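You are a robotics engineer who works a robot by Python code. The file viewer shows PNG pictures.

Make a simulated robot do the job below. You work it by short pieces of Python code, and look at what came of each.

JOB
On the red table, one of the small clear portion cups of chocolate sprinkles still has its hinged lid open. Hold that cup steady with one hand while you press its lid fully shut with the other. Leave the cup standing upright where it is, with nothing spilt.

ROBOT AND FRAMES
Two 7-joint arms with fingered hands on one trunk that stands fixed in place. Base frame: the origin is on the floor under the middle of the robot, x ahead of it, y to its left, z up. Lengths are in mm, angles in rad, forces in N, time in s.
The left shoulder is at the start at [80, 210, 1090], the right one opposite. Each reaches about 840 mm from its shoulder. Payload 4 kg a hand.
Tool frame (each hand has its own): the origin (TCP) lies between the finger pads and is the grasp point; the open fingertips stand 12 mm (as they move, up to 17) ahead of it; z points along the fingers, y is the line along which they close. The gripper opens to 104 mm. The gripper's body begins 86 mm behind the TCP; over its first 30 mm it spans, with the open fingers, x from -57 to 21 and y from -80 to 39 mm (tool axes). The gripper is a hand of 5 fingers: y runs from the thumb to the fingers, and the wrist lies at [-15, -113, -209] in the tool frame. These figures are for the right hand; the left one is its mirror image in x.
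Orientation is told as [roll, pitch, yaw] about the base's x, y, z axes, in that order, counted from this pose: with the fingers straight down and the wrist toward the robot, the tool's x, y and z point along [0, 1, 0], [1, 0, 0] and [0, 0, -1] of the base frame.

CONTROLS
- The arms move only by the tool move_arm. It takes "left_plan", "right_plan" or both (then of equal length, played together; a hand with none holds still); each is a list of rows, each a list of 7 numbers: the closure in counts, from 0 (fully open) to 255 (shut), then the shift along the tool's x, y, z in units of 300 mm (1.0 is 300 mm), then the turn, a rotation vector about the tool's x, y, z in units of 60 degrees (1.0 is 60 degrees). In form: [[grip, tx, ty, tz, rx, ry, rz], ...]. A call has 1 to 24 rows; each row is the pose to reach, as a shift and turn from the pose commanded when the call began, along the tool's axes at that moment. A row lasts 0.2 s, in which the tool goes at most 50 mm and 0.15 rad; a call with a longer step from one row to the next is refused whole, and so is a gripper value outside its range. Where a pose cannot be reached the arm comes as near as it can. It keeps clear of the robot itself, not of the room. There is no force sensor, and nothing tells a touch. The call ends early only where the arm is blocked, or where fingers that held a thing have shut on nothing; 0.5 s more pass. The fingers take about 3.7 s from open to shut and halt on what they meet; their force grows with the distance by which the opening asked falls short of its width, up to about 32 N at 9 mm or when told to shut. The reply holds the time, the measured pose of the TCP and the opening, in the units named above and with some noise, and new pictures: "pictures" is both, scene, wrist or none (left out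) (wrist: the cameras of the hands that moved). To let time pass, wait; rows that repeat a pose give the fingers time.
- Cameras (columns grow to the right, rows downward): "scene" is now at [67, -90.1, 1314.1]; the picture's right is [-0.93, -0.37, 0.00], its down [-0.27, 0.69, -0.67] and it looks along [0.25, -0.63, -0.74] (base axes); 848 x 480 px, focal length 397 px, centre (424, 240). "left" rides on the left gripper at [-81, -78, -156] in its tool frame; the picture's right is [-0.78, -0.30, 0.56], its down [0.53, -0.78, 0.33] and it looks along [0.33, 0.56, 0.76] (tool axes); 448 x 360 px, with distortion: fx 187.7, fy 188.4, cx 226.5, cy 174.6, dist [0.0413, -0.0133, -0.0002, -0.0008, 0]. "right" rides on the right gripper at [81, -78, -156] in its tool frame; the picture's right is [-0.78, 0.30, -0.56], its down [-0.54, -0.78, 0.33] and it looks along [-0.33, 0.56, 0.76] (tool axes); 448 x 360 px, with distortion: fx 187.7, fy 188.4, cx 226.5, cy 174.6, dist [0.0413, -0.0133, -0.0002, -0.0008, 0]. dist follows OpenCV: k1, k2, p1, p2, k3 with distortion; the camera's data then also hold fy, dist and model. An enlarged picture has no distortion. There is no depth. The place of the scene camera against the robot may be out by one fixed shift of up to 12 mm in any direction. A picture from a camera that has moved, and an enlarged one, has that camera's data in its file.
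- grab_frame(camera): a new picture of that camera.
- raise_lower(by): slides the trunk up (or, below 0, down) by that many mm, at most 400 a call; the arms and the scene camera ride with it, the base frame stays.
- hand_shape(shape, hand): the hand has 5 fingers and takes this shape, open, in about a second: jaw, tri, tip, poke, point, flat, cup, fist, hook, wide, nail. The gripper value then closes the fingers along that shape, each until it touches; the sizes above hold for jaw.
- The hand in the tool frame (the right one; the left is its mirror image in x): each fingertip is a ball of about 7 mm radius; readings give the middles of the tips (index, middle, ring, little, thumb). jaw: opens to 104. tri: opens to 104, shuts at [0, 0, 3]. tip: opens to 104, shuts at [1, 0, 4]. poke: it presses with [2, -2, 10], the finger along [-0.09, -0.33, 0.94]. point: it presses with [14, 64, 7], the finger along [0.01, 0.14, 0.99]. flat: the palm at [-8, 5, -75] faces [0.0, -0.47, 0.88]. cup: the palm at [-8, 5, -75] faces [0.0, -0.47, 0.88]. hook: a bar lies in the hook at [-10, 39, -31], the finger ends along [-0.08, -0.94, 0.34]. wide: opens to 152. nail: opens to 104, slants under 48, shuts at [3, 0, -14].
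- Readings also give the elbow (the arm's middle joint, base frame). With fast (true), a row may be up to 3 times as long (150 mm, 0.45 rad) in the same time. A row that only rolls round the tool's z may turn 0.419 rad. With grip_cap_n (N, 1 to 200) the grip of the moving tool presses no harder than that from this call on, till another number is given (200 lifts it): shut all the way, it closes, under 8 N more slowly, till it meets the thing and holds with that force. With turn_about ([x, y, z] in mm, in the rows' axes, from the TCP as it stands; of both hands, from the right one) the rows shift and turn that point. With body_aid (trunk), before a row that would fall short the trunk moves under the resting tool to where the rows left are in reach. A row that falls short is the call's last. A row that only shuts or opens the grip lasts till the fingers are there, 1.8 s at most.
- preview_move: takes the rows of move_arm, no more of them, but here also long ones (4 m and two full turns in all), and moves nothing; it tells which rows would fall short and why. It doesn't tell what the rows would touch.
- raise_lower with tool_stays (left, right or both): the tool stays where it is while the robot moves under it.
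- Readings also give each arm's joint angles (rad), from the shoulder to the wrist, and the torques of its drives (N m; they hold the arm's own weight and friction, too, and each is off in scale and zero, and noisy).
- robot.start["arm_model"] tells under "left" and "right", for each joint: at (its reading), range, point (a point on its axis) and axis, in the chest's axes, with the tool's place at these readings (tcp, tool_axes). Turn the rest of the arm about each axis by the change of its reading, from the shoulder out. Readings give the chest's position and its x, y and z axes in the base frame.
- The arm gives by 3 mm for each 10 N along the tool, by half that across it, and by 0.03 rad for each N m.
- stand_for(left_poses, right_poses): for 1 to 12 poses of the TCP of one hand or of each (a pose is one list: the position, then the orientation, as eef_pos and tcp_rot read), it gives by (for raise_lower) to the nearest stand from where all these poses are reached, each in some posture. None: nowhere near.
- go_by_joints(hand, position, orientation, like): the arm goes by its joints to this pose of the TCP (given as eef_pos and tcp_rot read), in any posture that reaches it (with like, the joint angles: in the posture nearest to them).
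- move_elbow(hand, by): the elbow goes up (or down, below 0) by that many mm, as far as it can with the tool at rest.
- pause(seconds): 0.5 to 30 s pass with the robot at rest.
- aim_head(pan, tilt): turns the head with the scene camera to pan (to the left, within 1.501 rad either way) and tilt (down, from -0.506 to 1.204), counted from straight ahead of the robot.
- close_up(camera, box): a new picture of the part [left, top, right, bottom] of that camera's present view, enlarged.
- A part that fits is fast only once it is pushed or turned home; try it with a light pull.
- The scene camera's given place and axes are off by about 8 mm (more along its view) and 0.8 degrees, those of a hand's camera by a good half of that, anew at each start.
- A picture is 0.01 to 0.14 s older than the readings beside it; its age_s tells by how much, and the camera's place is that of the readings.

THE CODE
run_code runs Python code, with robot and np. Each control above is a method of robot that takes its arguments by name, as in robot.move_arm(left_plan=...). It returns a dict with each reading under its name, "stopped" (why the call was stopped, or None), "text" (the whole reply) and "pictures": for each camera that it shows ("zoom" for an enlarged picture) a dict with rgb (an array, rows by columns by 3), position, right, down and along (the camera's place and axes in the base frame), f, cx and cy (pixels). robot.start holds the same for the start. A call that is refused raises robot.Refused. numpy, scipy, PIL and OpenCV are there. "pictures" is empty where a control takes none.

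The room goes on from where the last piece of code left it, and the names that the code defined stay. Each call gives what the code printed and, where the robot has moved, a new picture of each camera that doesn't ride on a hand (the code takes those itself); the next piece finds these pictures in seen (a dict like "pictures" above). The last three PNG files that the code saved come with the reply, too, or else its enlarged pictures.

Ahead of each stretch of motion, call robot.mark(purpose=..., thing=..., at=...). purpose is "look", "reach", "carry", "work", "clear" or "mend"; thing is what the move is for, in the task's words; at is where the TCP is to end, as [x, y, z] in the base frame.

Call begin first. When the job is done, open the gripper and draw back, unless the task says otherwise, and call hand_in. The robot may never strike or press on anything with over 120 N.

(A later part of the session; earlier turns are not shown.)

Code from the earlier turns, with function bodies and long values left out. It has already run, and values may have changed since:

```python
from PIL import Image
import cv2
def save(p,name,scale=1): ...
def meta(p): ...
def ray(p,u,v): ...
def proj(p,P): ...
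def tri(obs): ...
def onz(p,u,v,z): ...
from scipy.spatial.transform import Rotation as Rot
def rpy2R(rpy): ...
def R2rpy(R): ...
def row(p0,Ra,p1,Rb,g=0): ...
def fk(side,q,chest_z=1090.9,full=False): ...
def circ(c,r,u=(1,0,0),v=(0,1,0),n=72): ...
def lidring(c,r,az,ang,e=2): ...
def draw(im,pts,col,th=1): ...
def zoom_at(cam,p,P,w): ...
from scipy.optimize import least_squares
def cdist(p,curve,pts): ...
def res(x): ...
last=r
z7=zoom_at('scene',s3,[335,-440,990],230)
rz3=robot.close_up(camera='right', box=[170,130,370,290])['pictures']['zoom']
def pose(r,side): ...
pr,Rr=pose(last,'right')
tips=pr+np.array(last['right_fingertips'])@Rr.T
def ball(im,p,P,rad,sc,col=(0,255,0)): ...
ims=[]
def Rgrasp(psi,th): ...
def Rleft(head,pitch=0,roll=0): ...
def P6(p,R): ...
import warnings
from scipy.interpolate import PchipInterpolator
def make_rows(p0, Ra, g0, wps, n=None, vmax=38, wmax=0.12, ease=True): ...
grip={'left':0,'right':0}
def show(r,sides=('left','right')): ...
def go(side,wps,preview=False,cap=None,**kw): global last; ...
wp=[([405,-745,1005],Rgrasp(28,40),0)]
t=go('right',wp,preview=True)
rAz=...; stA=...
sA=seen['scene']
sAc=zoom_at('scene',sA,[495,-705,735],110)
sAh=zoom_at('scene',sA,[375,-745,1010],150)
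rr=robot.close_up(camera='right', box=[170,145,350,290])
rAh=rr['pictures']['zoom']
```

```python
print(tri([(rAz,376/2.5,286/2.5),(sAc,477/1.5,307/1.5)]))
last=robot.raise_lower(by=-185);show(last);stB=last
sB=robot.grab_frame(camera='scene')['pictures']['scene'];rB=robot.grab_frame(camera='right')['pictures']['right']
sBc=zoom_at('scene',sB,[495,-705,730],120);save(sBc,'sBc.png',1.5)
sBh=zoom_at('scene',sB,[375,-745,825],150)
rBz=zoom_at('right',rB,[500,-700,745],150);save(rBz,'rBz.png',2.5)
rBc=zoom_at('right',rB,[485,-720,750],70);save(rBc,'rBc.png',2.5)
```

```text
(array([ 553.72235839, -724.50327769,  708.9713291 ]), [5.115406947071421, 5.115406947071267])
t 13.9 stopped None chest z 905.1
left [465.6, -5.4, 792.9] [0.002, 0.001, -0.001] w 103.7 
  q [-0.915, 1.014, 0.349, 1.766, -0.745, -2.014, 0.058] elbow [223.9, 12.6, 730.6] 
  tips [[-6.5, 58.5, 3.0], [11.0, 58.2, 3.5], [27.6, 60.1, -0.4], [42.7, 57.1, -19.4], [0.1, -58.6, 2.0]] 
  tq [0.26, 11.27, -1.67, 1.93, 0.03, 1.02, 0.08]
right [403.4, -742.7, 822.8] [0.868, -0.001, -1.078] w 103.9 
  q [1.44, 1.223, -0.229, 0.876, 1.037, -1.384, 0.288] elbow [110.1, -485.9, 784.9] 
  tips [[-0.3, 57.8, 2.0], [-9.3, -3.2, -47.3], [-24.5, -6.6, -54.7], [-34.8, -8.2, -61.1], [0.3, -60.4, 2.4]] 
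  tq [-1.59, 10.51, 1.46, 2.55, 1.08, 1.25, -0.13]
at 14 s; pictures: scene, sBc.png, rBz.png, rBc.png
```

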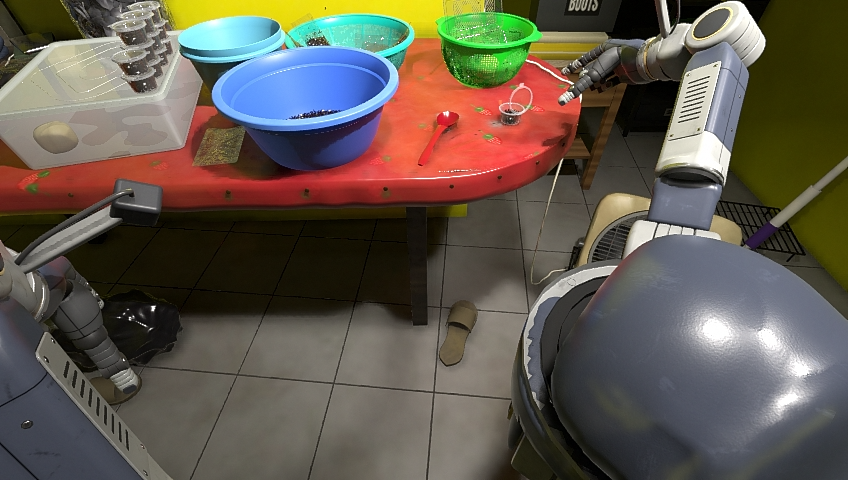

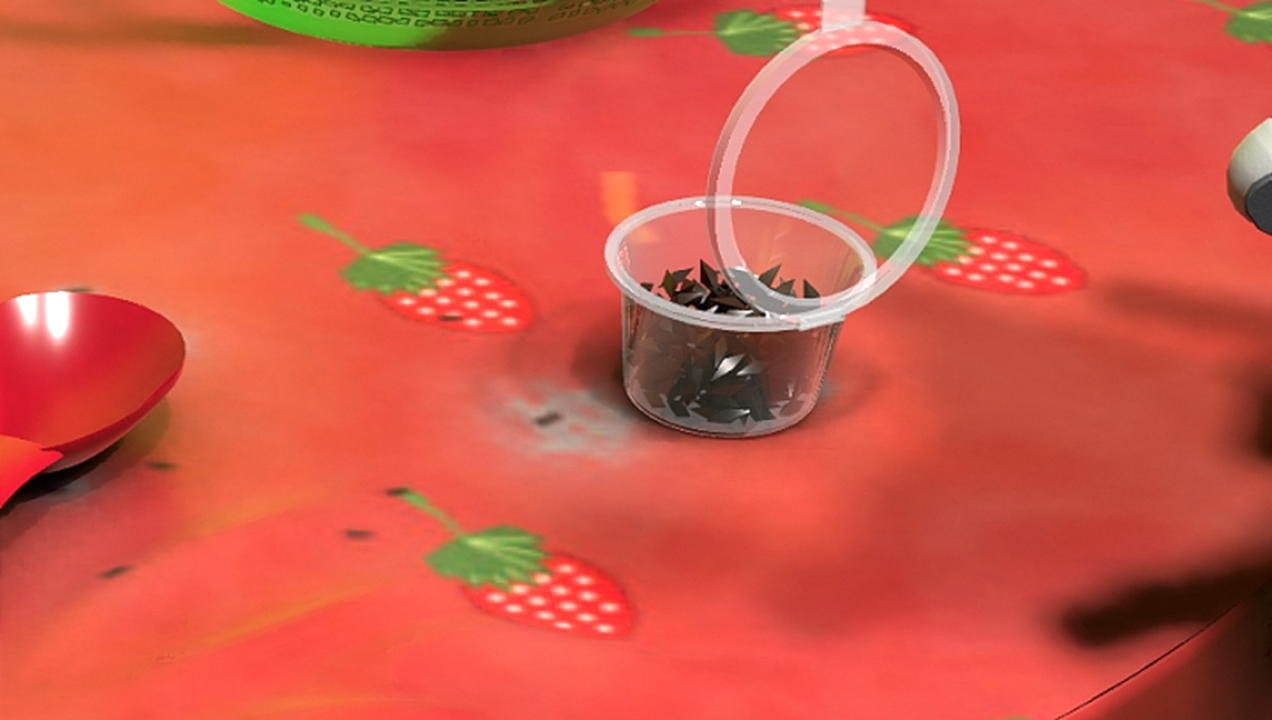

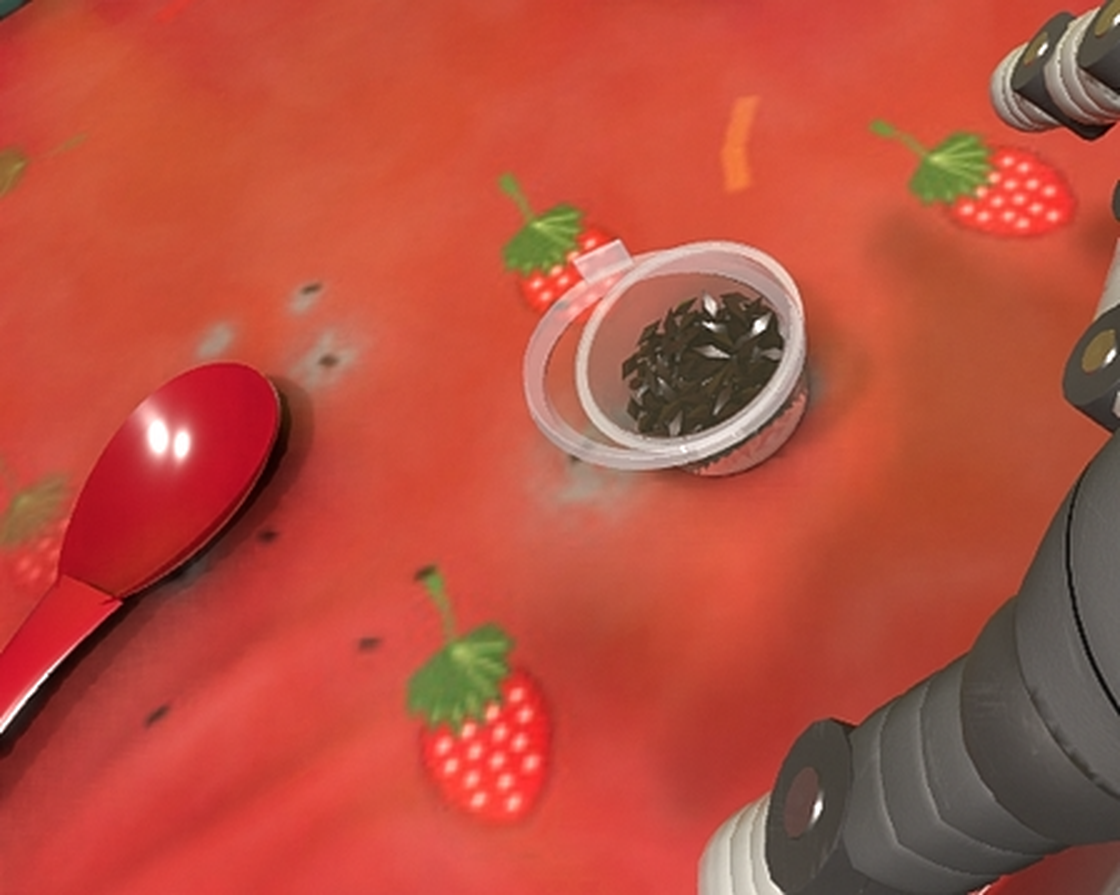

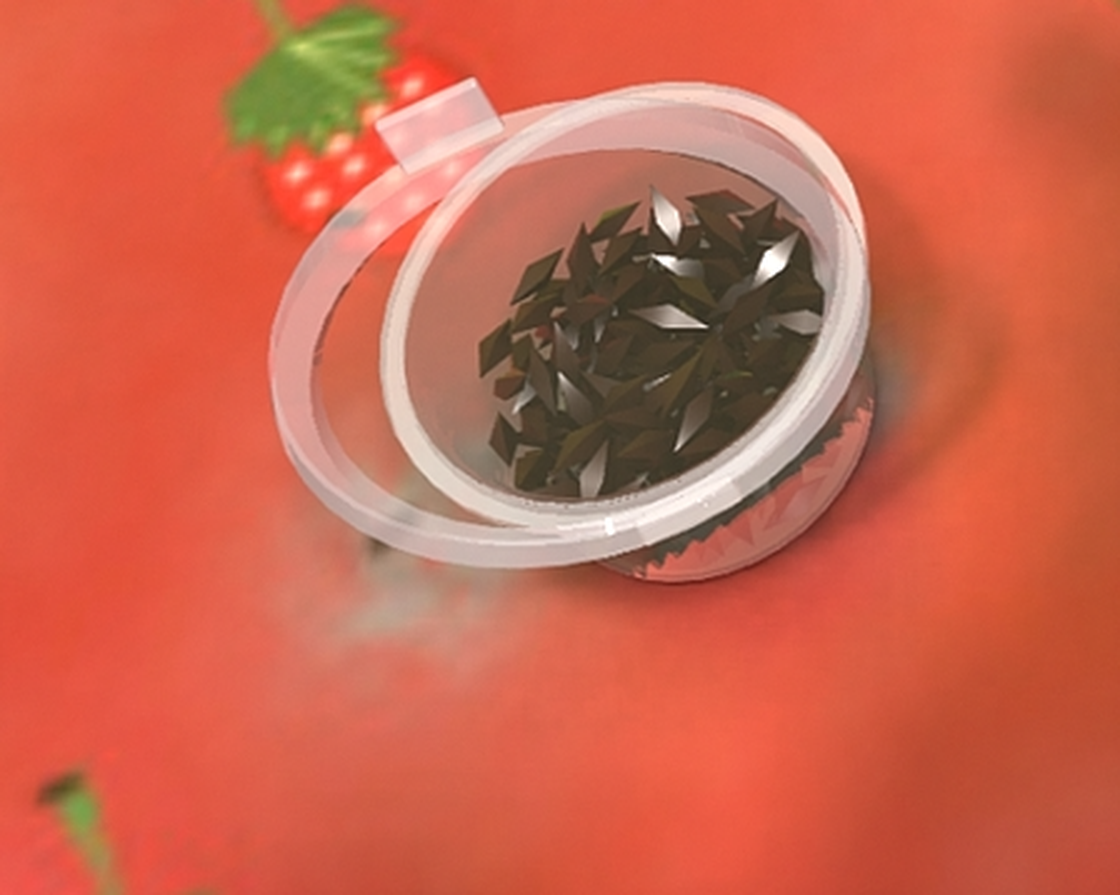

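```python
PIC={} # name -> (pic, cam, station, scale)
def reg(name,cam,station,sc): PIC[name]=(globals()[name],cam,station,sc)
for n_,c_,s_,k_ in [('rAz','right','A',2.5),('rAh','right','A',2.5),('rA','right','A',2),('sAc','scene','A',1.5),('sAh','scene','A',1.5),('sBc','scene','B',1.5),('rBz','right','B',2.5),('rBc','right','B',2.5),
  ('z7','scene','3',1.5),('z6','scene','2',1.5),('z5','scene','2',1.5),('z2','scene','1',1),('z3','scene','1',1.5),('z1','scene','1',1),('rz3','right','0',2.5),('rz2','right','0',2.5),('lz','left','0',2.5)]: reg(n_,c_,s_,k_)
FE={'f1':dict(rAz=(376,286),sAc=(477,307),sBc=(450,318),rBc=(348,219)),
'f2':dict(rAz=(59,246),sAc=(125,273),rBz=(310,289)),
'f3':dict(rAz=(96,346),rBz=(328,361)),
'f4':dict(rAz=(54,578),sAc=(203,479),sBc=(160,465),rBz=(267,536)),
'f5':dict(rAz=(254,634),sAc=(424,511),sBc=(399,492),rBz=(425,573),z7=(548,484),z6=(715,494)),
'f6':dict(rAz=(199,720),sAc=(384,560),sBc=(358,534),rBz=(369,644),z7=(527,506),z6=(699,526)),
'f7':dict(sAc=(157,604),sBc=(115,572),rBz=(156,714),z7=(418,526),z6=(590,600),rAh=(24,829)),
'f8':dict(rAz=(750,61),sAc=(820,175),rBz=(881,128),sBc=(812,206),z5=(697,273)),
'f9':dict(rAz=(291,110),sAc=(345,190),sBc=(308,220),rBz=(509,184)),
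'tabL':dict(sAc=(812,99),rBc=(376,126),rAz=(490,364)),'tabR':dict(sAc=(852,89),rBc=(475,78),rAz=(540,340)),
'spoon':dict(z7=(266,684),rz3=(276,250),z3=(1016,342)),
'corner':dict(lz=(158,487),rz2=(346,74),z3=(165,402)),'k1':dict(lz=(338,614),rz2=(277,201),z3=(316,495)),'k2':dict(lz=(838,573),rz2=(356,443),z3=(609,467)),
'k3':dict(rz2=(443,705),z3=(896,440)),'k4':dict(rz3=(224,385),z3=(1132,413)),
'iPIP':dict(sAh=(652,143),rAh=(507,99)),'iDIP':dict(sAh=(548,210),rAh=(447,128)),'tIP':dict(sAh=(563,405),rAh=(252,749)),'mPIP':dict(sAh=(652,252),rAh=(538,229)),'mDIP':dict(sAh=(656,302),rAh=(497,379)),
'iPIP0':dict(z7=(470,377),rz3=(457,173)),'iDIP0':dict(z7=(451,432),rz3=(402,202)),'tIP0':dict(z7=(802,608),rz3=(228,766)),'mPIP0':dict(z7=(549,389),rz3=(486,290)),'mDIP0':dict(z7=(641,436),rz3=(447,423))}
def tipsW(r,side): p,R=pose(r,side); return p+np.array(r[side+'_fingertips'])@R.T
TA=tipsW(stA,'right')
KN=[(TA[0],'sAh',(503,279)),(TA[4],'sAh',(487,518)),(TA[0],'rAh',(438,165)),(TA[4],'rAh',(208,838)),(tips[0],'z7',(458,451)),(tips[4],'z7',(836,666)),(tips[0],'rz3',(395,230)),(tips[4],'rz3',(192,842))]
CAL={}
def corr(p,cam,station=None,cal=None):
    cal=cal or CAL
    M=np.stack([p['right'],p['down'],p['along']],1);U,_,Vt=np.linalg.svd(M);M=U@Vt
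    e=cal[cam]+cal.get((cam,station),0)
    q=dict(p);q['position']=np.array(p['position'])+M@e[:3]+(cal['shift'] if cam=='scene' else 0)
    M=M@Rot.from_rotvec(e[3:]/1000).as_matrix();q['right'],q['down'],q['along']=M.T;return q
def px(name,uv): sc=PIC[name][3]; return (np.array(uv,float)+0.5)/sc-0.5
def CP(name,cal=None): p,c,s,_=PIC[name]; return corr(p,c,s,cal)
def bundle():
    global CAL,PT
    stn=sorted({(v[1],v[2]) for v in PIC.values()});keys=['scene','right','left']+stn;names=list(FE)
    sig=np.concatenate([[5,5,8,10,10,10],[3,3,4,6,6,6],[3,3,4,6,6,6]]+[[.6,.6,.6,1.5,1.5,1.5]]*len(stn)+[[6,6,6]]);nc=len(sig)
    P0=np.array([tri([(PIC[n][0],*px(n,uv)) for n,uv in FE[k].items()])[0] for k in names])
    def unpack(x):
        cal={k:x[6*i:6*i+6] for i,k in enumerate(keys)};cal['shift']=x[nc-3:nc];return cal,x[nc:].reshape(-1,3)
    def fun(x):
        cal,P=unpack(x);C={n:CP(n,cal) for n in PIC};out=[x[:nc]/sig]
        for k,Pk in zip(names,P):
            for n,uv in FE[k].items(): out.append((proj(C[n],Pk)[0]-px(n,uv))*PIC[n][3]/2.0)
        for Pk,n,uv in KN:
            d=(Pk-C[n]['position'])@C[n]['along'];out.append((proj(C[n],Pk)[0]-px(n,uv))*d/C[n]['f']/1.0)
        zt=np.array([Pk[2] for k,Pk in zip(names,P) if k[0]=='f']);out.append((zt-zt.mean())/0.5)
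        return np.concatenate(out)
    f=least_squares(fun,np.r_[np.zeros(nc),P0.ravel()],loss='soft_l1',f_scale=2,max_nfev=25)
    CAL,P=unpack(f.x);PT=dict(zip(names,P));cov=np.linalg.inv(f.jac.T@f.jac);sd=np.sqrt(np.diag(cov))[nc:].reshape(-1,3)
    print('rms',np.sqrt(np.mean(f.fun[nc:]**2)),'max',np.abs(f.fun).max(),'sd f1',sd[0].round(1))
    for k in CAL: print(k,CAL[k].round(1))
bundle()
for k in PT: print(k,PT[k].round(1))
pA,RA=pose(stA,'right')
for k in ('iPIP','iDIP','tIP','mPIP','mDIP'): print(k,(RA.T@(PT[k]-pA)).round(1))
```

```text
rms 0.4080472979622697 max 1.5189518836342284 sd f1 [1.4 1.1 1.4]
scene [ 0.6 -3.9  7.1  8.9 -4.1 12.2]
right [ 0.3 -4.  -1.3 -1.5  1.5 -7.3]
left [-1.3 -1.2 -1.2  2.5 -2.1 -3.2]
('left', '0') [-0.1 -0.  -0.   0.2 -0.1 -0.2]
('right', '0') [-0.9  0.3  0.2 -0.4 -0.7  0.2]
('right', 'A') [ 0.2  0.1 -0.1 -0.1  0.2  0.4]
('right', 'B') [ 0.6 -0.6 -0.2  0.4  0.6 -1. ]
('scene', '1') [-0.1 -0.   0.   0.1 -0.2  0.2]
('scene', '2') [ 0.1  0.   0.  -0.   0.6 -0.2]
('scene', '3') [ 0.1 -0.  -0.1  0.2 -0.3 -0.4]
('scene', 'A') [-0.1  0.  -0.  -0.1 -0.2  0.5]
('scene', 'B') [-0.  -0.   0.1 -0.1  0.   0. ]
shift [ 0.5 -2.   1.5]
f1 [ 554.1 -726.5  719. ]
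f2 [ 616.  -684.4  719.2]
f3 [ 591.1 -677.2  719.2]
f4 [ 559.5 -643.9  719. ]
f5 [ 519.9 -666.3  719.3]
f6 [ 516.3 -649.3  719.2]
f7 [ 540.2 -607.9  719.8]
f8 [ 528.1 -813.6  719.4]
f9 [ 600.3 -739.1  719.1]
tabL [ 482.9 -727.5  804.6]
tabR [ 479.5 -735.6  804.7]
spoon [ 524.2 -501.2  717.1]
corner [ 822.4 -217.5  720.7]
k1 [ 729.7 -233.   703.8]
k2 [ 633.2 -329.   703.4]
k3 [ 535.5 -424.9  704.5]
k4 [ 456.  -507.9  704.7]
iPIP [ 404.9 -791.1 1039.5]
iDIP [ 423.7 -792.  1020.1]
tIP [ 370.6 -701.3 1024.1]
mPIP [ 395.4 -783.9 1021.5]
mDIP [ 381.8 -759.1 1022.8]
iPIP0 [ 374.7 -424.4  984.3]
iDIP0 [ 383.3 -429.   959.6]
tIP0 [ 276.1 -428.4  966.7]
mPIP0 [ 362.9 -441.5  977.3]
mDIP0 [ 332.9 -438.7  980.7]
iPIP [ 13.5  43.4 -37.3]
iDIP [  9.   53.1 -12.4]
tIP [  9.3 -52.  -18.1]
mPIP [ -3.6  32.6 -29.4]
mDIP [ -2.8   4.3 -30.5]
at 14 s; pictures: none, as the robot has not moved
```

```python
ZT=719.2
RIM={'sAc':[(618,283),(630,252),(660,226),(700,213),(780,218),(830,241),(862,272),(872,302),(628,318),(660,346),(705,366),(760,372)],
'sBc':[(604,255),(618,227),(655,205),(700,197),(780,202),(830,219),(866,245),(876,272),(620,288),(660,313),(710,327),(760,331)],
'rBc':[(381,350),(398,272),(445,195),(660,82),(740,92),(810,134),(853,195),(395,430),(440,490)],
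'rAz':[(432,400),(445,335),(490,277),(570,246),(640,265),(685,320),(445,460),(490,510)]}
BASE={'sAc':[(640,397),(660,425),(700,444),(745,449),(790,439),(818,414)],'sBc':[(627,395),(650,418),(690,433),(735,438),(780,431),(810,410)],'rBc':[(875,420),(855,480),(800,540),(740,572),(680,582),(630,577)]}
LID={'sAc':[(880,115),(920,135),(943,185),(940,240),(915,295),(709,265),(722,210),(755,162),(790,135)],'sBc':[(890,22),(935,55),(958,120),(950,190),(922,252),(707,200),(720,140),(750,85)],'rBc':[(269,360),(285,290),(330,225),(285,440),(335,505),(420,556),(510,569)]}
def cupcurves(x):
    c=np.array([x[0],x[1],ZT+x[2]]);h=np.array([np.cos(x[5]),np.sin(x[5]),0]);t=np.array([-h[1],h[0],0]);d=-h*np.cos(x[6])+np.array([0,0,1])*np.sin(x[6])
    return circ(c,x[3]),circ([x[0],x[1],ZT+1],x[4]),circ(c+h*x[8]+d*x[8],x[7],d,t),c+h*x[8]+d*x[9]
def res(x):
    cs=cupcurves(x);o=[]
    for D,cv in zip((RIM,BASE,LID),cs):
        for n,pts in D.items():
            p=CP(n);o.append(cdist(p,cv,px(n,pts))*((cv[0]-p['position'])@p['along'])/p['f'])
    o.append(cs[3]-(PT['tabL']+PT['tabR'])/2)
    return np.concatenate(o)
f=least_squares(res,[492,-735,30,25,19,np.radians(159),np.radians(78),26,25,56]);CUP=f.x;print(CUP.round(2),np.degrees(CUP[5:7]),np.abs(f.fun).max())
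for n,o in (('sBc','a.png'),('rBc','b.png')):
    sc=PIC[n][3];im=cv2.resize(PIC[n][0]['rgb'],None,fx=sc,fy=sc)
    for cv,col in zip(cupcurves(CUP)[:3],((0,255,255),(0,0,255),(0,255,0))): draw(im,(proj(CP(n),cv)+.5)*sc-.5,col)
    Image.fromarray(im).save(o)
print('from left shoulder',np.hypot(CUP[0]-80,CUP[1]-210))
```

```text
[ 497.55 -738.09   26.77   25.74   18.63    2.77    1.4    27.18   27.87
   59.55] [158.64171195  79.9736744 ] 0.8578785699832883
from left shoulder 1035.966357636271
at 14 s; pictures: a.png, b.png
```

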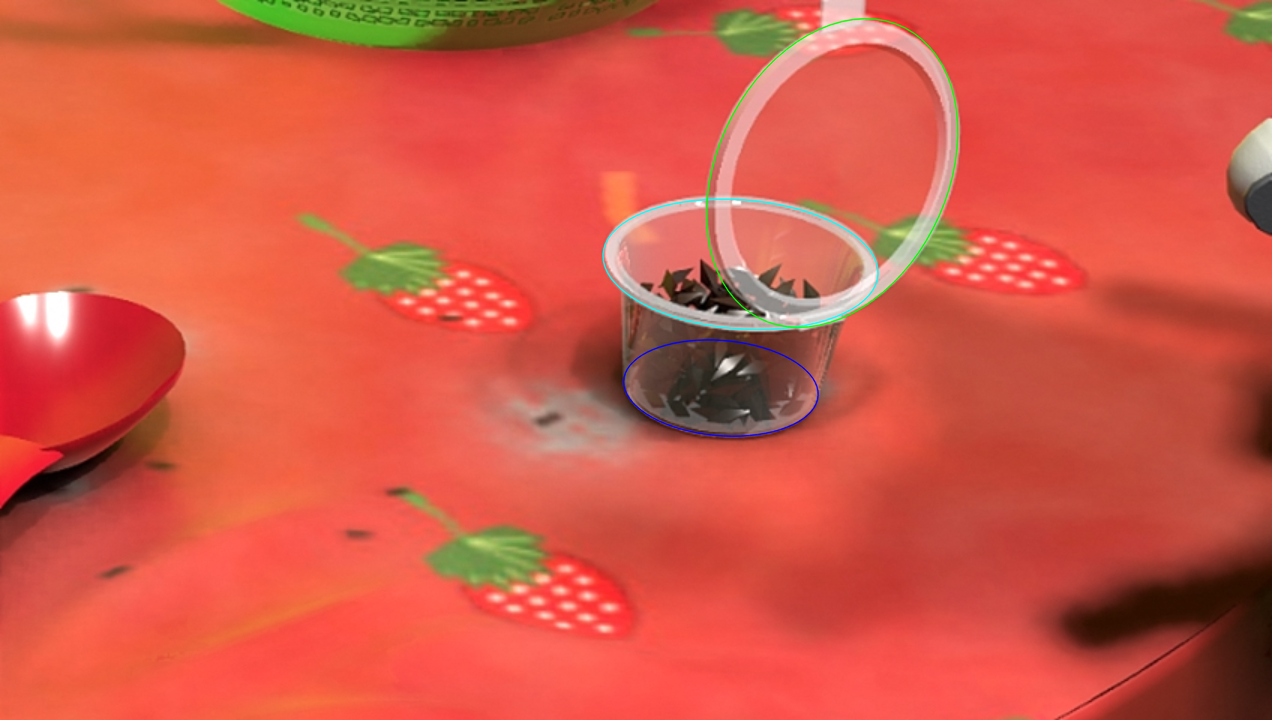

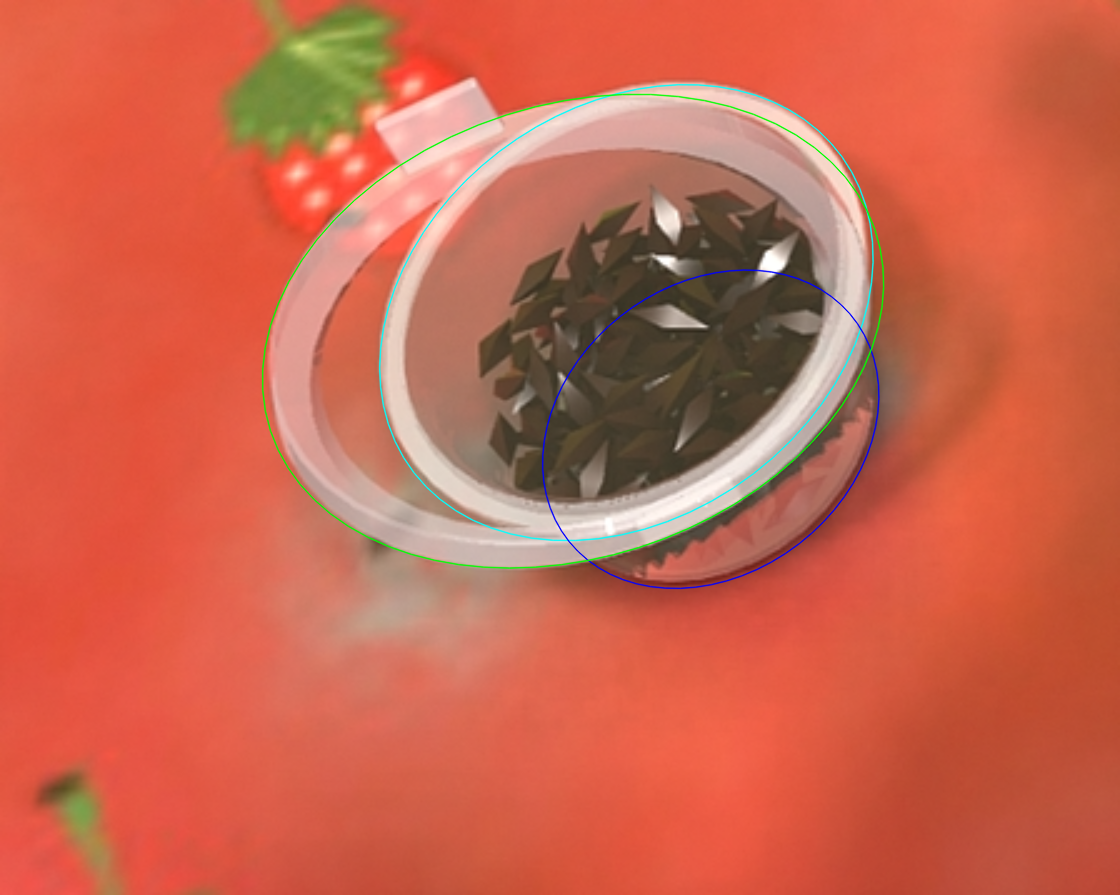

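```python
def on_tool_plane(name,uv,p,R,ax,val):
    o,d=ray(CP(name),*px(name,uv));o=R.T@(o-p);d=R.T@d;return o+d*(val-o[ax])/d[ax]
for nm,uv,ys in (('ring',(733,437),(22,30)),('little',(797,458),(14,22)),('littleDIP',(840,433),(-3,3)),('palm',(1090,382),(-40,-20,0))):
    for y in ys:
        q=on_tool_plane('sAh',uv,pA,RA,1,y)
        print(nm,q.round(1),[(th,round(q[0]*np.cos(np.radians(th))-(q[2]-7)*np.sin(np.radians(th)),1)) for th in (33,35,37,40)])
cup=np.array([CUP[0],CUP[1],ZT])
for psi in (24,28,32):
    Rg=Rgrasp(psi,37);u=np.array([np.cos(np.radians(psi)),np.sin(np.radians(psi)),0]);G=cup-3*u+[0,0,11]-Rg[:,2]*7
    print(psi,G);go('right',[(G-Rg[:,2]*55,Rg,70),(G,Rg,100)],preview=True)
```

```text
ring [-44.5  22.  -27.5] [(33, np.float64(-18.5)), (35, np.float64(-16.7)), (37, np.float64(-14.8)), (40, np.float64(-11.9))]
ring [-47.8  30.  -26. ] [(33, np.float64(-22.1)), (35, np.float64(-20.3)), (37, np.float64(-18.3)), (40, np.float64(-15.4))]
little [-52.3  14.  -37.4] [(33, np.float64(-19.7)), (35, np.float64(-17.4)), (37, np.float64(-15.0)), (40, np.float64(-11.5))]
little [-55.8  22.  -36.1] [(33, np.float64(-23.3)), (35, np.float64(-21.0)), (37, np.float64(-18.6)), (40, np.float64(-15.0))]
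littleDIP [-44.5  -3.  -49.3] [(33, np.float64(-6.7)), (35, np.float64(-4.2)), (37, np.float64(-1.7)), (40, np.float64(2.0))]
littleDIP [-47.1   3.  -48.3] [(33, np.float64(-9.4)), (35, np.float64(-6.9)), (37, np.float64(-4.4)), (40, np.float64(-0.6))]
palm [-43.5 -40.  -95.3] [(33, np.float64(19.2)), (35, np.float64(23.0)), (37, np.float64(26.8)), (40, np.float64(32.4))]
palm [-52.7 -20.  -93.3] [(33, np.float64(10.5)), (35, np.float64(14.4)), (37, np.float64(18.3)), (40, np.float64(24.2))]
palm [-61.8   0.  -91.4] [(33, np.float64(1.8)), (35, np.float64(5.8)), (37, np.float64(9.9)), (40, np.float64(15.9))]
24 [ 489.7014591  -741.58631333  734.41270516]
6 every row is in reach
right fingertips at the last pose, as now bent (base frame): [[515.0, -795.0, 732.0], [449.0, -756.0, 754.0], [433.0, -760.0, 746.0], [422.0, -763.0, 741.0], [467.0, -687.0, 732.0]]
28 [ 489.96430849 -742.12523443  734.41270516]
6 every row is in reach
right fingertips at the last pose, as now bent (base frame): [[519.0, -793.0, 732.0], [450.0, -759.0, 754.0], [435.0, -764.0, 746.0], [424.0, -769.0, 741.0], [464.0, -689.0, 732.0]]
32 [ 490.26411082 -742.6445073   734.41270516]
6 every row is in reach
right fingertips at the last pose, as now bent (base frame): [[522.0, -792.0, 732.0], [452.0, -763.0, 754.0], [437.0, -769.0, 746.0], [426.0, -774.0, 741.0], [460.0, -692.0, 732.0]]
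at 14 s; pictures: scene
```

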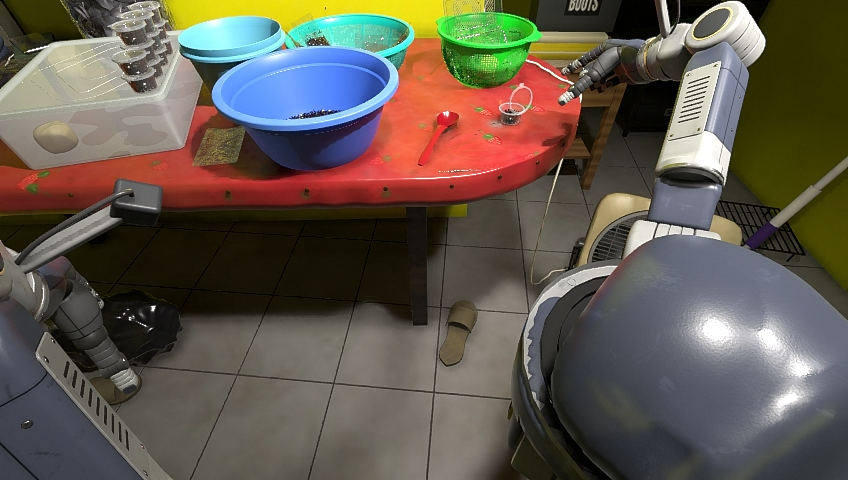

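```python
psi=29;Rg=Rgrasp(psi,40);ug=np.array([np.cos(np.radians(psi)),np.sin(np.radians(psi)),0]);lg=np.array([-ug[1],ug[0],0]);UP=np.array([0,0,1.])
G=cup-3*ug+[0,0,11]-Rg[:,2]*7
robot.mark(purpose="reach", thing="the open portion cup", at=G.round(1).tolist())
go('right',[(G-Rg[:,2]*60,Rg,60),(G-Rg[:,2]*20,Rg,85)],vmax=20);stC=last
def loc(P): d=np.array(P)-cup; return np.stack([d@ug,d@lg,d@UP],-1).round(1)
print(loc(tipsW(last,'right')),'aim',G-Rg[:,2]*20)
sC=robot.grab_frame(camera='scene')['pictures']['scene'];rC=robot.grab_frame(camera='right')['pictures']['right']
sCc=zoom_at('scene',corr(sC,'scene'),cup-25*ug+[0,0,35],120);save(sCc,'sCc.png',1.5)
rCc=zoom_at('right',corr(rC,'right'),cup-10*ug+[0,0,25],130);save(rCc,'rCc.png',2.5)
```

```text
t 16.0 stopped None chest z 905.1
right [475.9, -749.7, 745.2] [0.877, -0.004, -1.071] w 66.1 
  q [1.29, 1.187, -0.22, 0.656, 1.021, -1.154, 0.155] elbow [153.8, -470.9, 772.4] 
  tips [[0.3, 40.5, 3.6], [-9.3, -3.2, -47.3], [-24.5, -6.6, -54.7], [-35.4, -7.9, -62.3], [0.0, -41.2, 3.9]] 
  tq [-1.66, 11.54, 1.56, 3.23, 1.21, 0.93, -0.1]
[[-21.9 -40.2  24.1]
 [-66.9   3.9  49.1]
 [-82.2   7.4  42.1]
 [-95.    8.7  38.6]
 [-21.3  41.5  23.3]] aim [ 476.83543096 -749.5741063   747.55526546]
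at 16 s; pictures: scene, sCc.png, rCc.png
```

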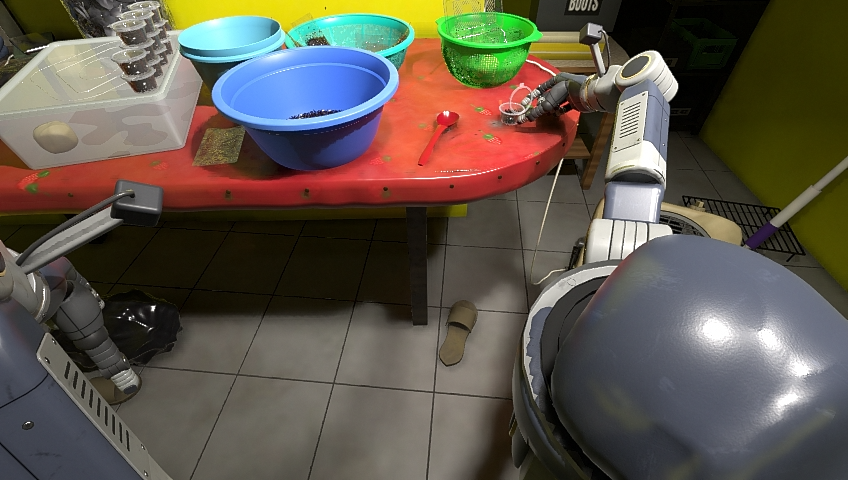

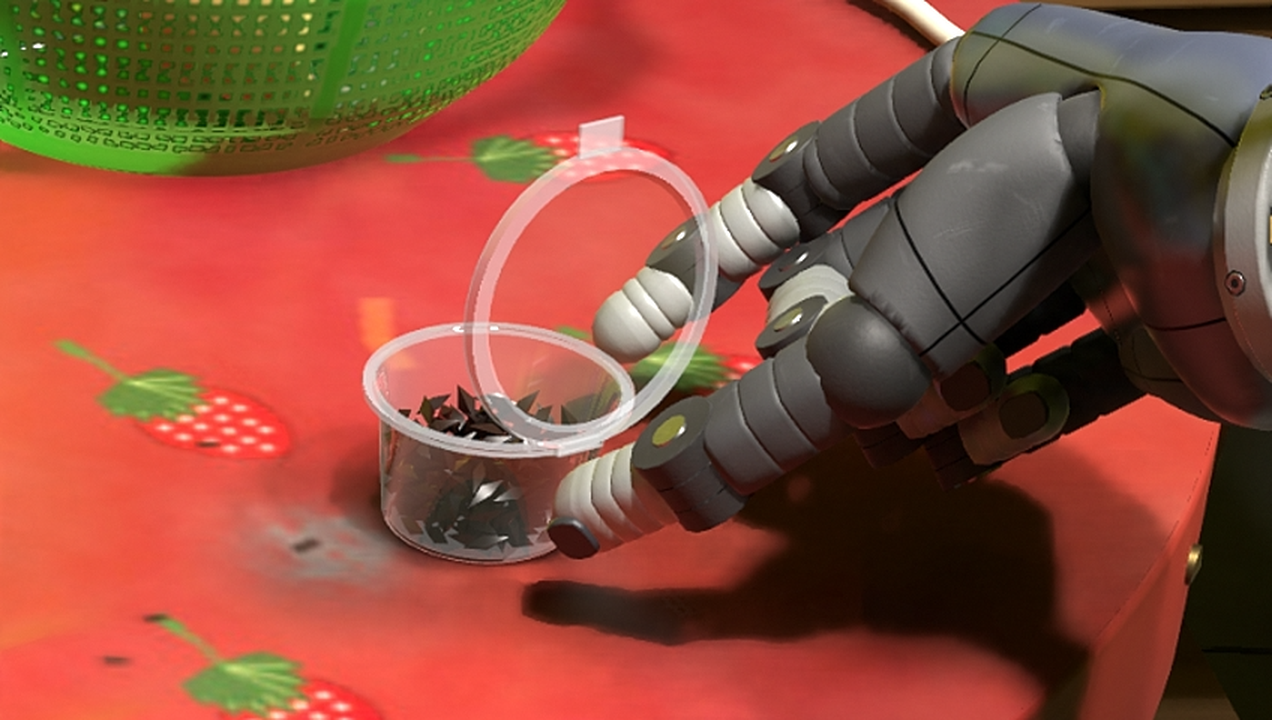

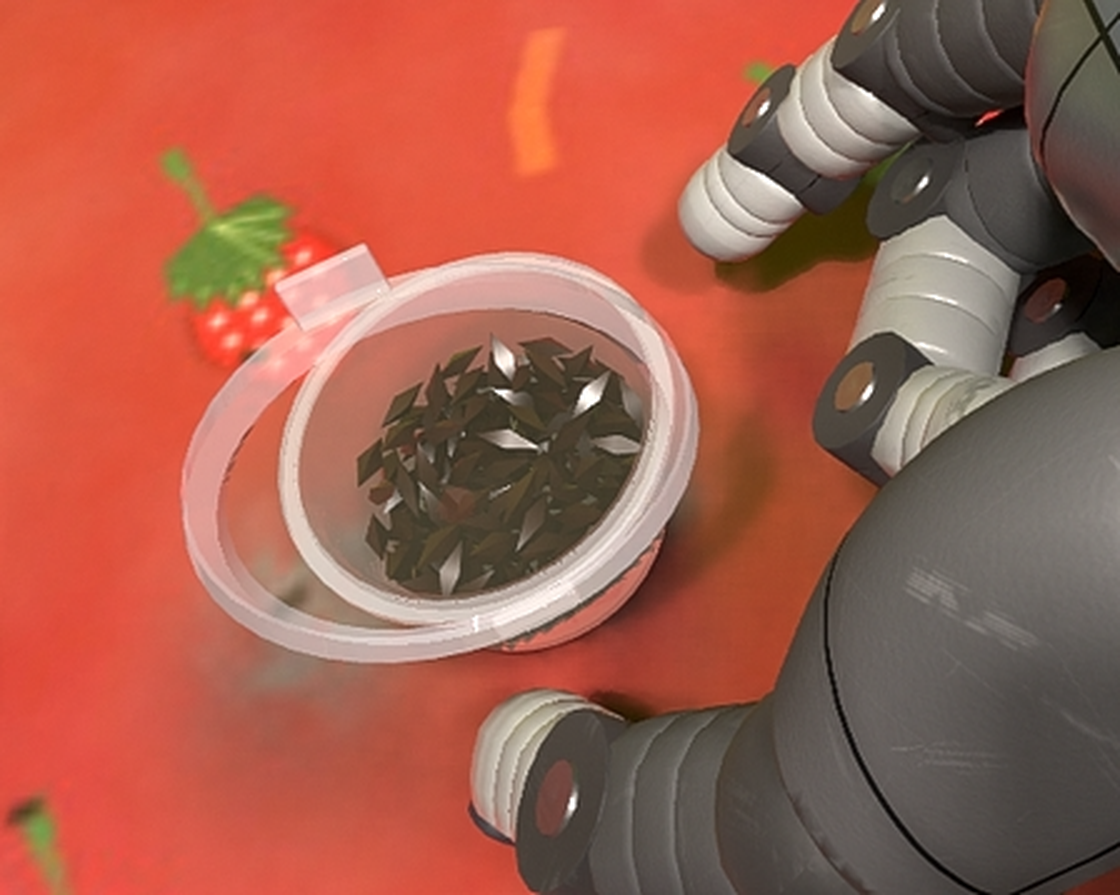

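```python
reg('sCc','scene','C',1.5);reg('rCc','right','C',2.5)
FE['f1']['sCc']=(207,445);FE['f5'].update(sCc=(156,619),rCc=(26,809));FE['f6']['sCc']=(116,661);FE['f9'].update(sCc=(66,347),rCc=(176,163))
FE['tabL'].update(sCc=(580,123),rCc=(276,289));FE['tabR'].update(sCc=(622,116),rCc=(363,244))
FE['f10']=dict(sCc=(305,545),sAc=(566,426),sBc=(548,418))
FE['iPIPc']=dict(sCc=(789,146),rCc=(869,14));FE['iDIPc']=dict(sCc=(678,237),rCc=(758,107));FE['tIPc']=dict(sCc=(668,431),rCc=(557,797));FE['mPIPc']=dict(sCc=(794,262),rCc=(911,182));FE['mDIPc']=dict(sCc=(790,319),rCc=(854,385))
TC=tipsW(stC,'right')
KN+= [(TC[0],'sCc',(626,328)),(TC[4],'sCc',(594,508)),(TC[0],'rCc',(722,216)),(TC[4],'rCc',(535,765))]
bundle();ZT=np.mean([PT[k][2] for k in PT if k[0]=='f']);print('ZT',ZT)
RIM['rCc']=[(279,470),(292,405),(330,340),(520,252),(580,262),(630,296),(292,545),(330,592)]
RIM['sCc']=[(363,382),(378,352),(420,330),(480,322),(560,332),(610,357),(635,398),(385,420),(430,446),(500,457)]
f=least_squares(res,CUP);CUP=f.x;print(CUP.round(2),np.degrees(CUP[5:7]),np.abs(f.fun).max())
cup=np.array([CUP[0],CUP[1],ZT]);pC,RC=pose(stC,'right')
for k in ('iPIPc','iDIPc','tIPc','mPIPc','mDIPc'): print(k,(RC.T@(PT[k]-pC)).round(1),loc(PT[k]))
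print('tips read',loc(TC[[0,4]]))
for a,b in (((626,328),(722,216)),((594,508),(535,765))): print('tips seen',loc(tri([(CP('sCc'),*px('sCc',a)),(CP('rCc'),*px('rCc',b))])[0]))
```

```text
rms 0.635519647021406 max 5.581408882711783 sd f1 [0.9 0.8 1. ]
scene [ 1.4 -4.   6.8  9.7 -5.2 12.7]
right [ 0.6 -3.9 -2.6 -0.7  1.2 -6.6]
left [-1.5 -1.1 -1.6  2.8 -2.5 -3.2]
('left', '0') [-0.1 -0.  -0.   0.2 -0.2 -0.2]
('right', '0') [-1.3  0.2  0.4 -0.3 -0.9  0.2]
('right', 'A') [ 0.   0.   0.  -0.  -0.2  0.4]
('right', 'B') [ 0.3 -0.6 -0.   0.6  0.5 -1.1]
('right', 'C') [ 0.7  0.2 -0.5 -0.3  0.6  0.1]
('scene', '1') [-0.  -0.   0.   0.1 -0.1  0.3]
('scene', '2') [ 0.1  0.   0.  -0.2  0.7 -0.2]
('scene', '3') [ 0.1 -0.1 -0.1  0.2 -0.3 -0.4]
('scene', 'A') [-0.   0.1 -0.1 -0.  -0.2  0.5]
('scene', 'B') [-0.1 -0.1  0.1 -0.  -0.1  0. ]
('scene', 'C') [-0.   0.   0.1  0.2 -0.1 -0. ]
shift [ 0.4 -1.5  1.3]
ZT 719.5563861618563
[ 497.77 -737.9    26.7    25.82   18.79    2.77    1.4    27.22   27.76
   59.61] [158.57936977  80.2370479 ] 0.8344043070056674
iPIPc [ 12.9  44.1 -37. ] [-45.3 -43.6  59.4]
iDIPc [  8.8  44.4 -11. ] [-28.  -44.   39.6]
tIPc [  8.9 -42.7 -17.8] [-32.6  43.1  43.7]
mPIPc [ -3.8  33.8 -29.6] [-50.2 -33.3  41.8]
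mDIPc [ -2.    4.9 -31.7] [-50.6  -4.4  44.4]
tips read [[-22.1 -40.2  23.7]
 [-21.6  41.4  23. ]]
tips seen [-21.4 -37.7  23.2]
tips seen [-21.6  36.3  24.1]
at 16 s; pictures: none, as the robot has not moved
```

```python
G=pC+18.5*ug-12.5*UP
go('right',[(G,RC,100)],n=4);stD=last
print(loc(tipsW(last,'right')),'aim',G)
def pics(tag,P,w=120,wr=130):
    s=robot.grab_frame(camera='scene')['pictures']['scene'];r_=robot.grab_frame(camera='right')['pictures']['right']
    a=zoom_at('scene',corr(s,'scene'),P,w);b=zoom_at('right',corr(r_,'right'),P,wr)
    globals()['s'+tag]=a;globals()['r'+tag]=b;reg('s'+tag,'scene',tag,1.5);reg('r'+tag,'right',tag,2.5);save(a,'s'+tag+'.png',1.5);save(b,'r'+tag+'.png',2.5)
pics('D',cup-15*ug+[0,0,30])
```

```text
t 17.3 stopped None chest z 905.1
right [492.1, -740.4, 734.2] [0.877, -0.004, -1.071] w 64.0 
  q [1.262, 1.159, -0.223, 0.667, 1.009, -1.121, 0.166] elbow [154.4, -465.1, 766.3] 
  tips [[0.2, 38.3, 3.5], [-9.3, -3.2, -47.3], [-24.5, -6.6, -54.7], [-37.2, -8.4, -61.0], [-0.2, -40.1, 2.6]] 
  tq [-1.51, 11.46, 1.4, 3.15, 1.09, 0.93, -0.05]
[[ -3.6 -37.8  12.7]
 [-48.5   4.1  37.7]
 [-63.8   7.6  30.8]
 [-76.8   9.4  25. ]
 [ -4.   40.6  12.7]] aim [ 492.08046458 -740.73102203  732.7       ]
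at 17 s; pictures: scene, sD.png, rD.png
```

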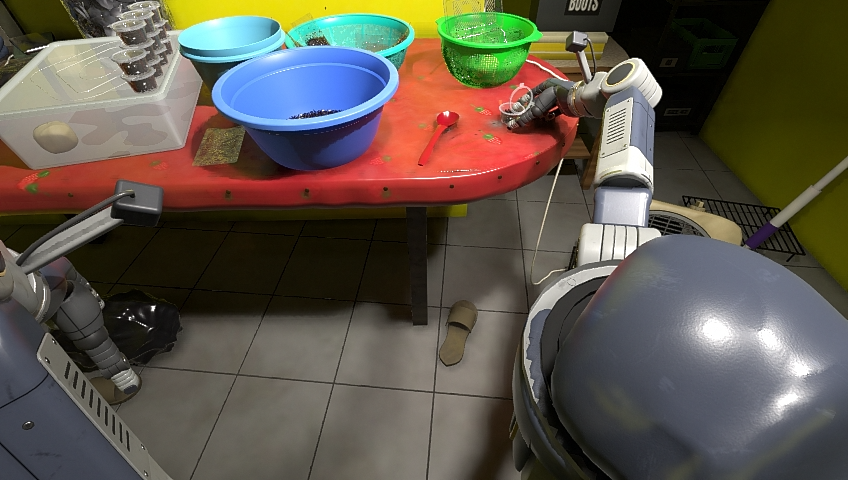

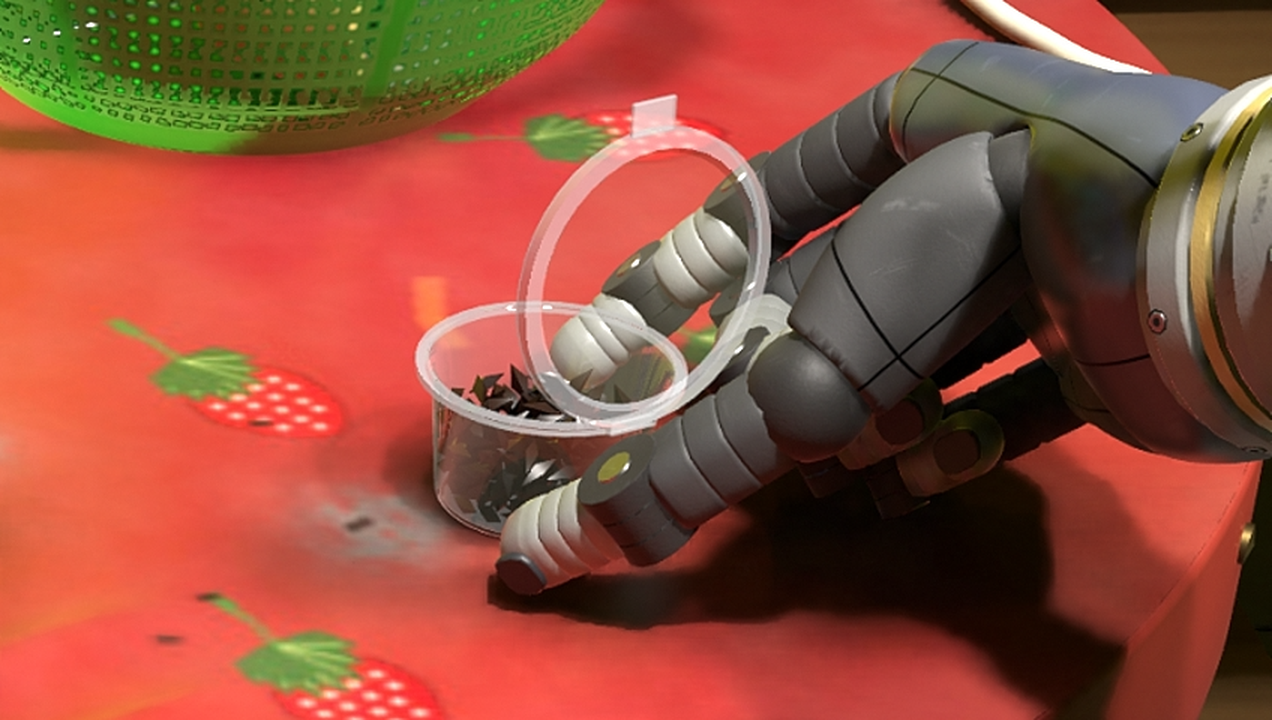

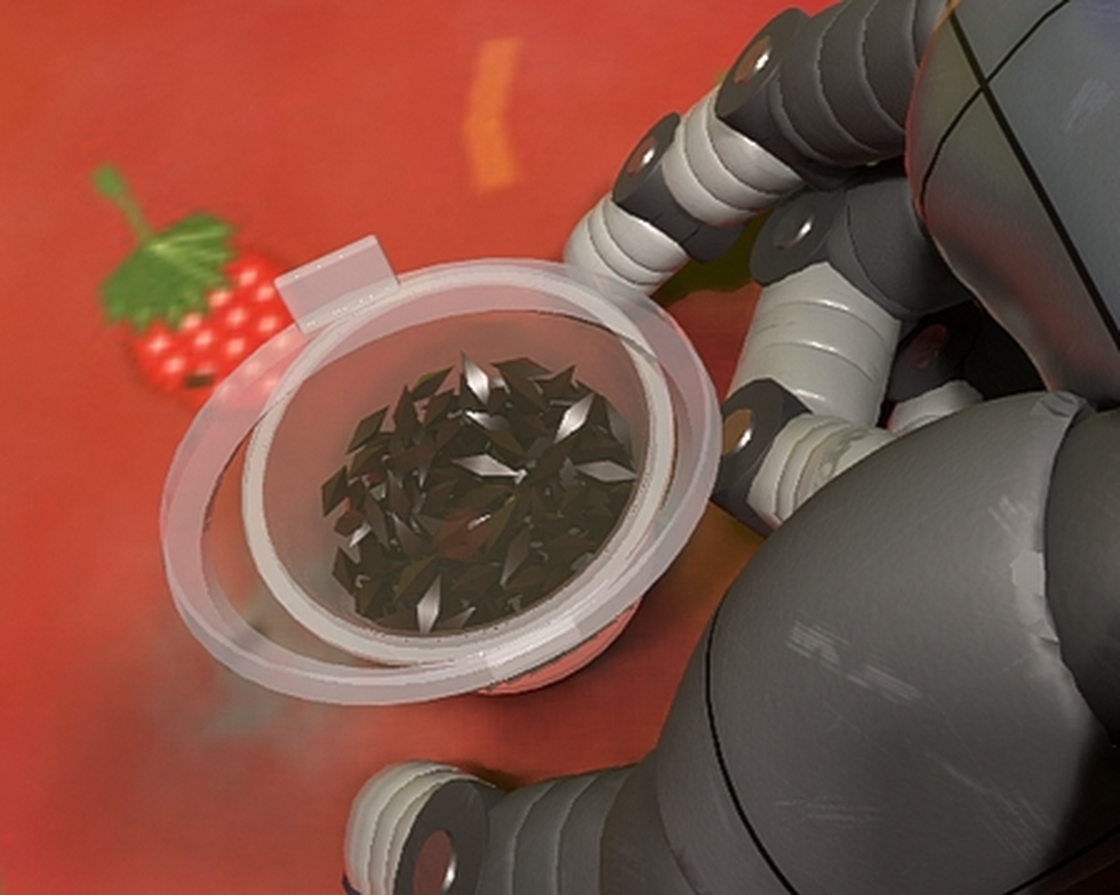

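```python
pD,RD=pose(stD,'right');d=(RD.T@(1.5*ug-1.5*UP-0.5*lg)/300).tolist()
last=robot.move_arm(right_plan=[[112,*d,0,0,0],[255,*d,0,0,0],[255,*d,0,0,0]],grip_cap_n=6);grip['right']=255;show(last,('right',));stE=last
print(loc(tipsW(last,'right')))
pics('E',cup-15*ug+[0,0,30])
```

```text
t 18.9 stopped None chest z 905.1
right [493.7, -740.7, 732.4] [0.877, -0.004, -1.071] w 35.5 
  q [1.258, 1.155, -0.223, 0.668, 1.007, -1.117, 0.169] elbow [158.1, -465.5, 764.8] 
  tips [[-0.3, 26.3, 3.3], [-8.9, -4.7, -55.4], [-25.6, -5.6, -61.9], [-35.7, -6.1, -68.3], [0.6, -25.7, 2.8]] 
  tq [-1.66, 11.12, 0.61, 3.31, 0.83, 0.81, -0.04]
[[ -2.7 -26.8  10.6]
 [-53.2   4.6  41.4]
 [-68.8   5.6  32.7]
 [-80.2   6.2  29. ]
 [ -2.2  25.2  11.4]]
at 20 s; pictures: scene, sE.png, rE.png
```

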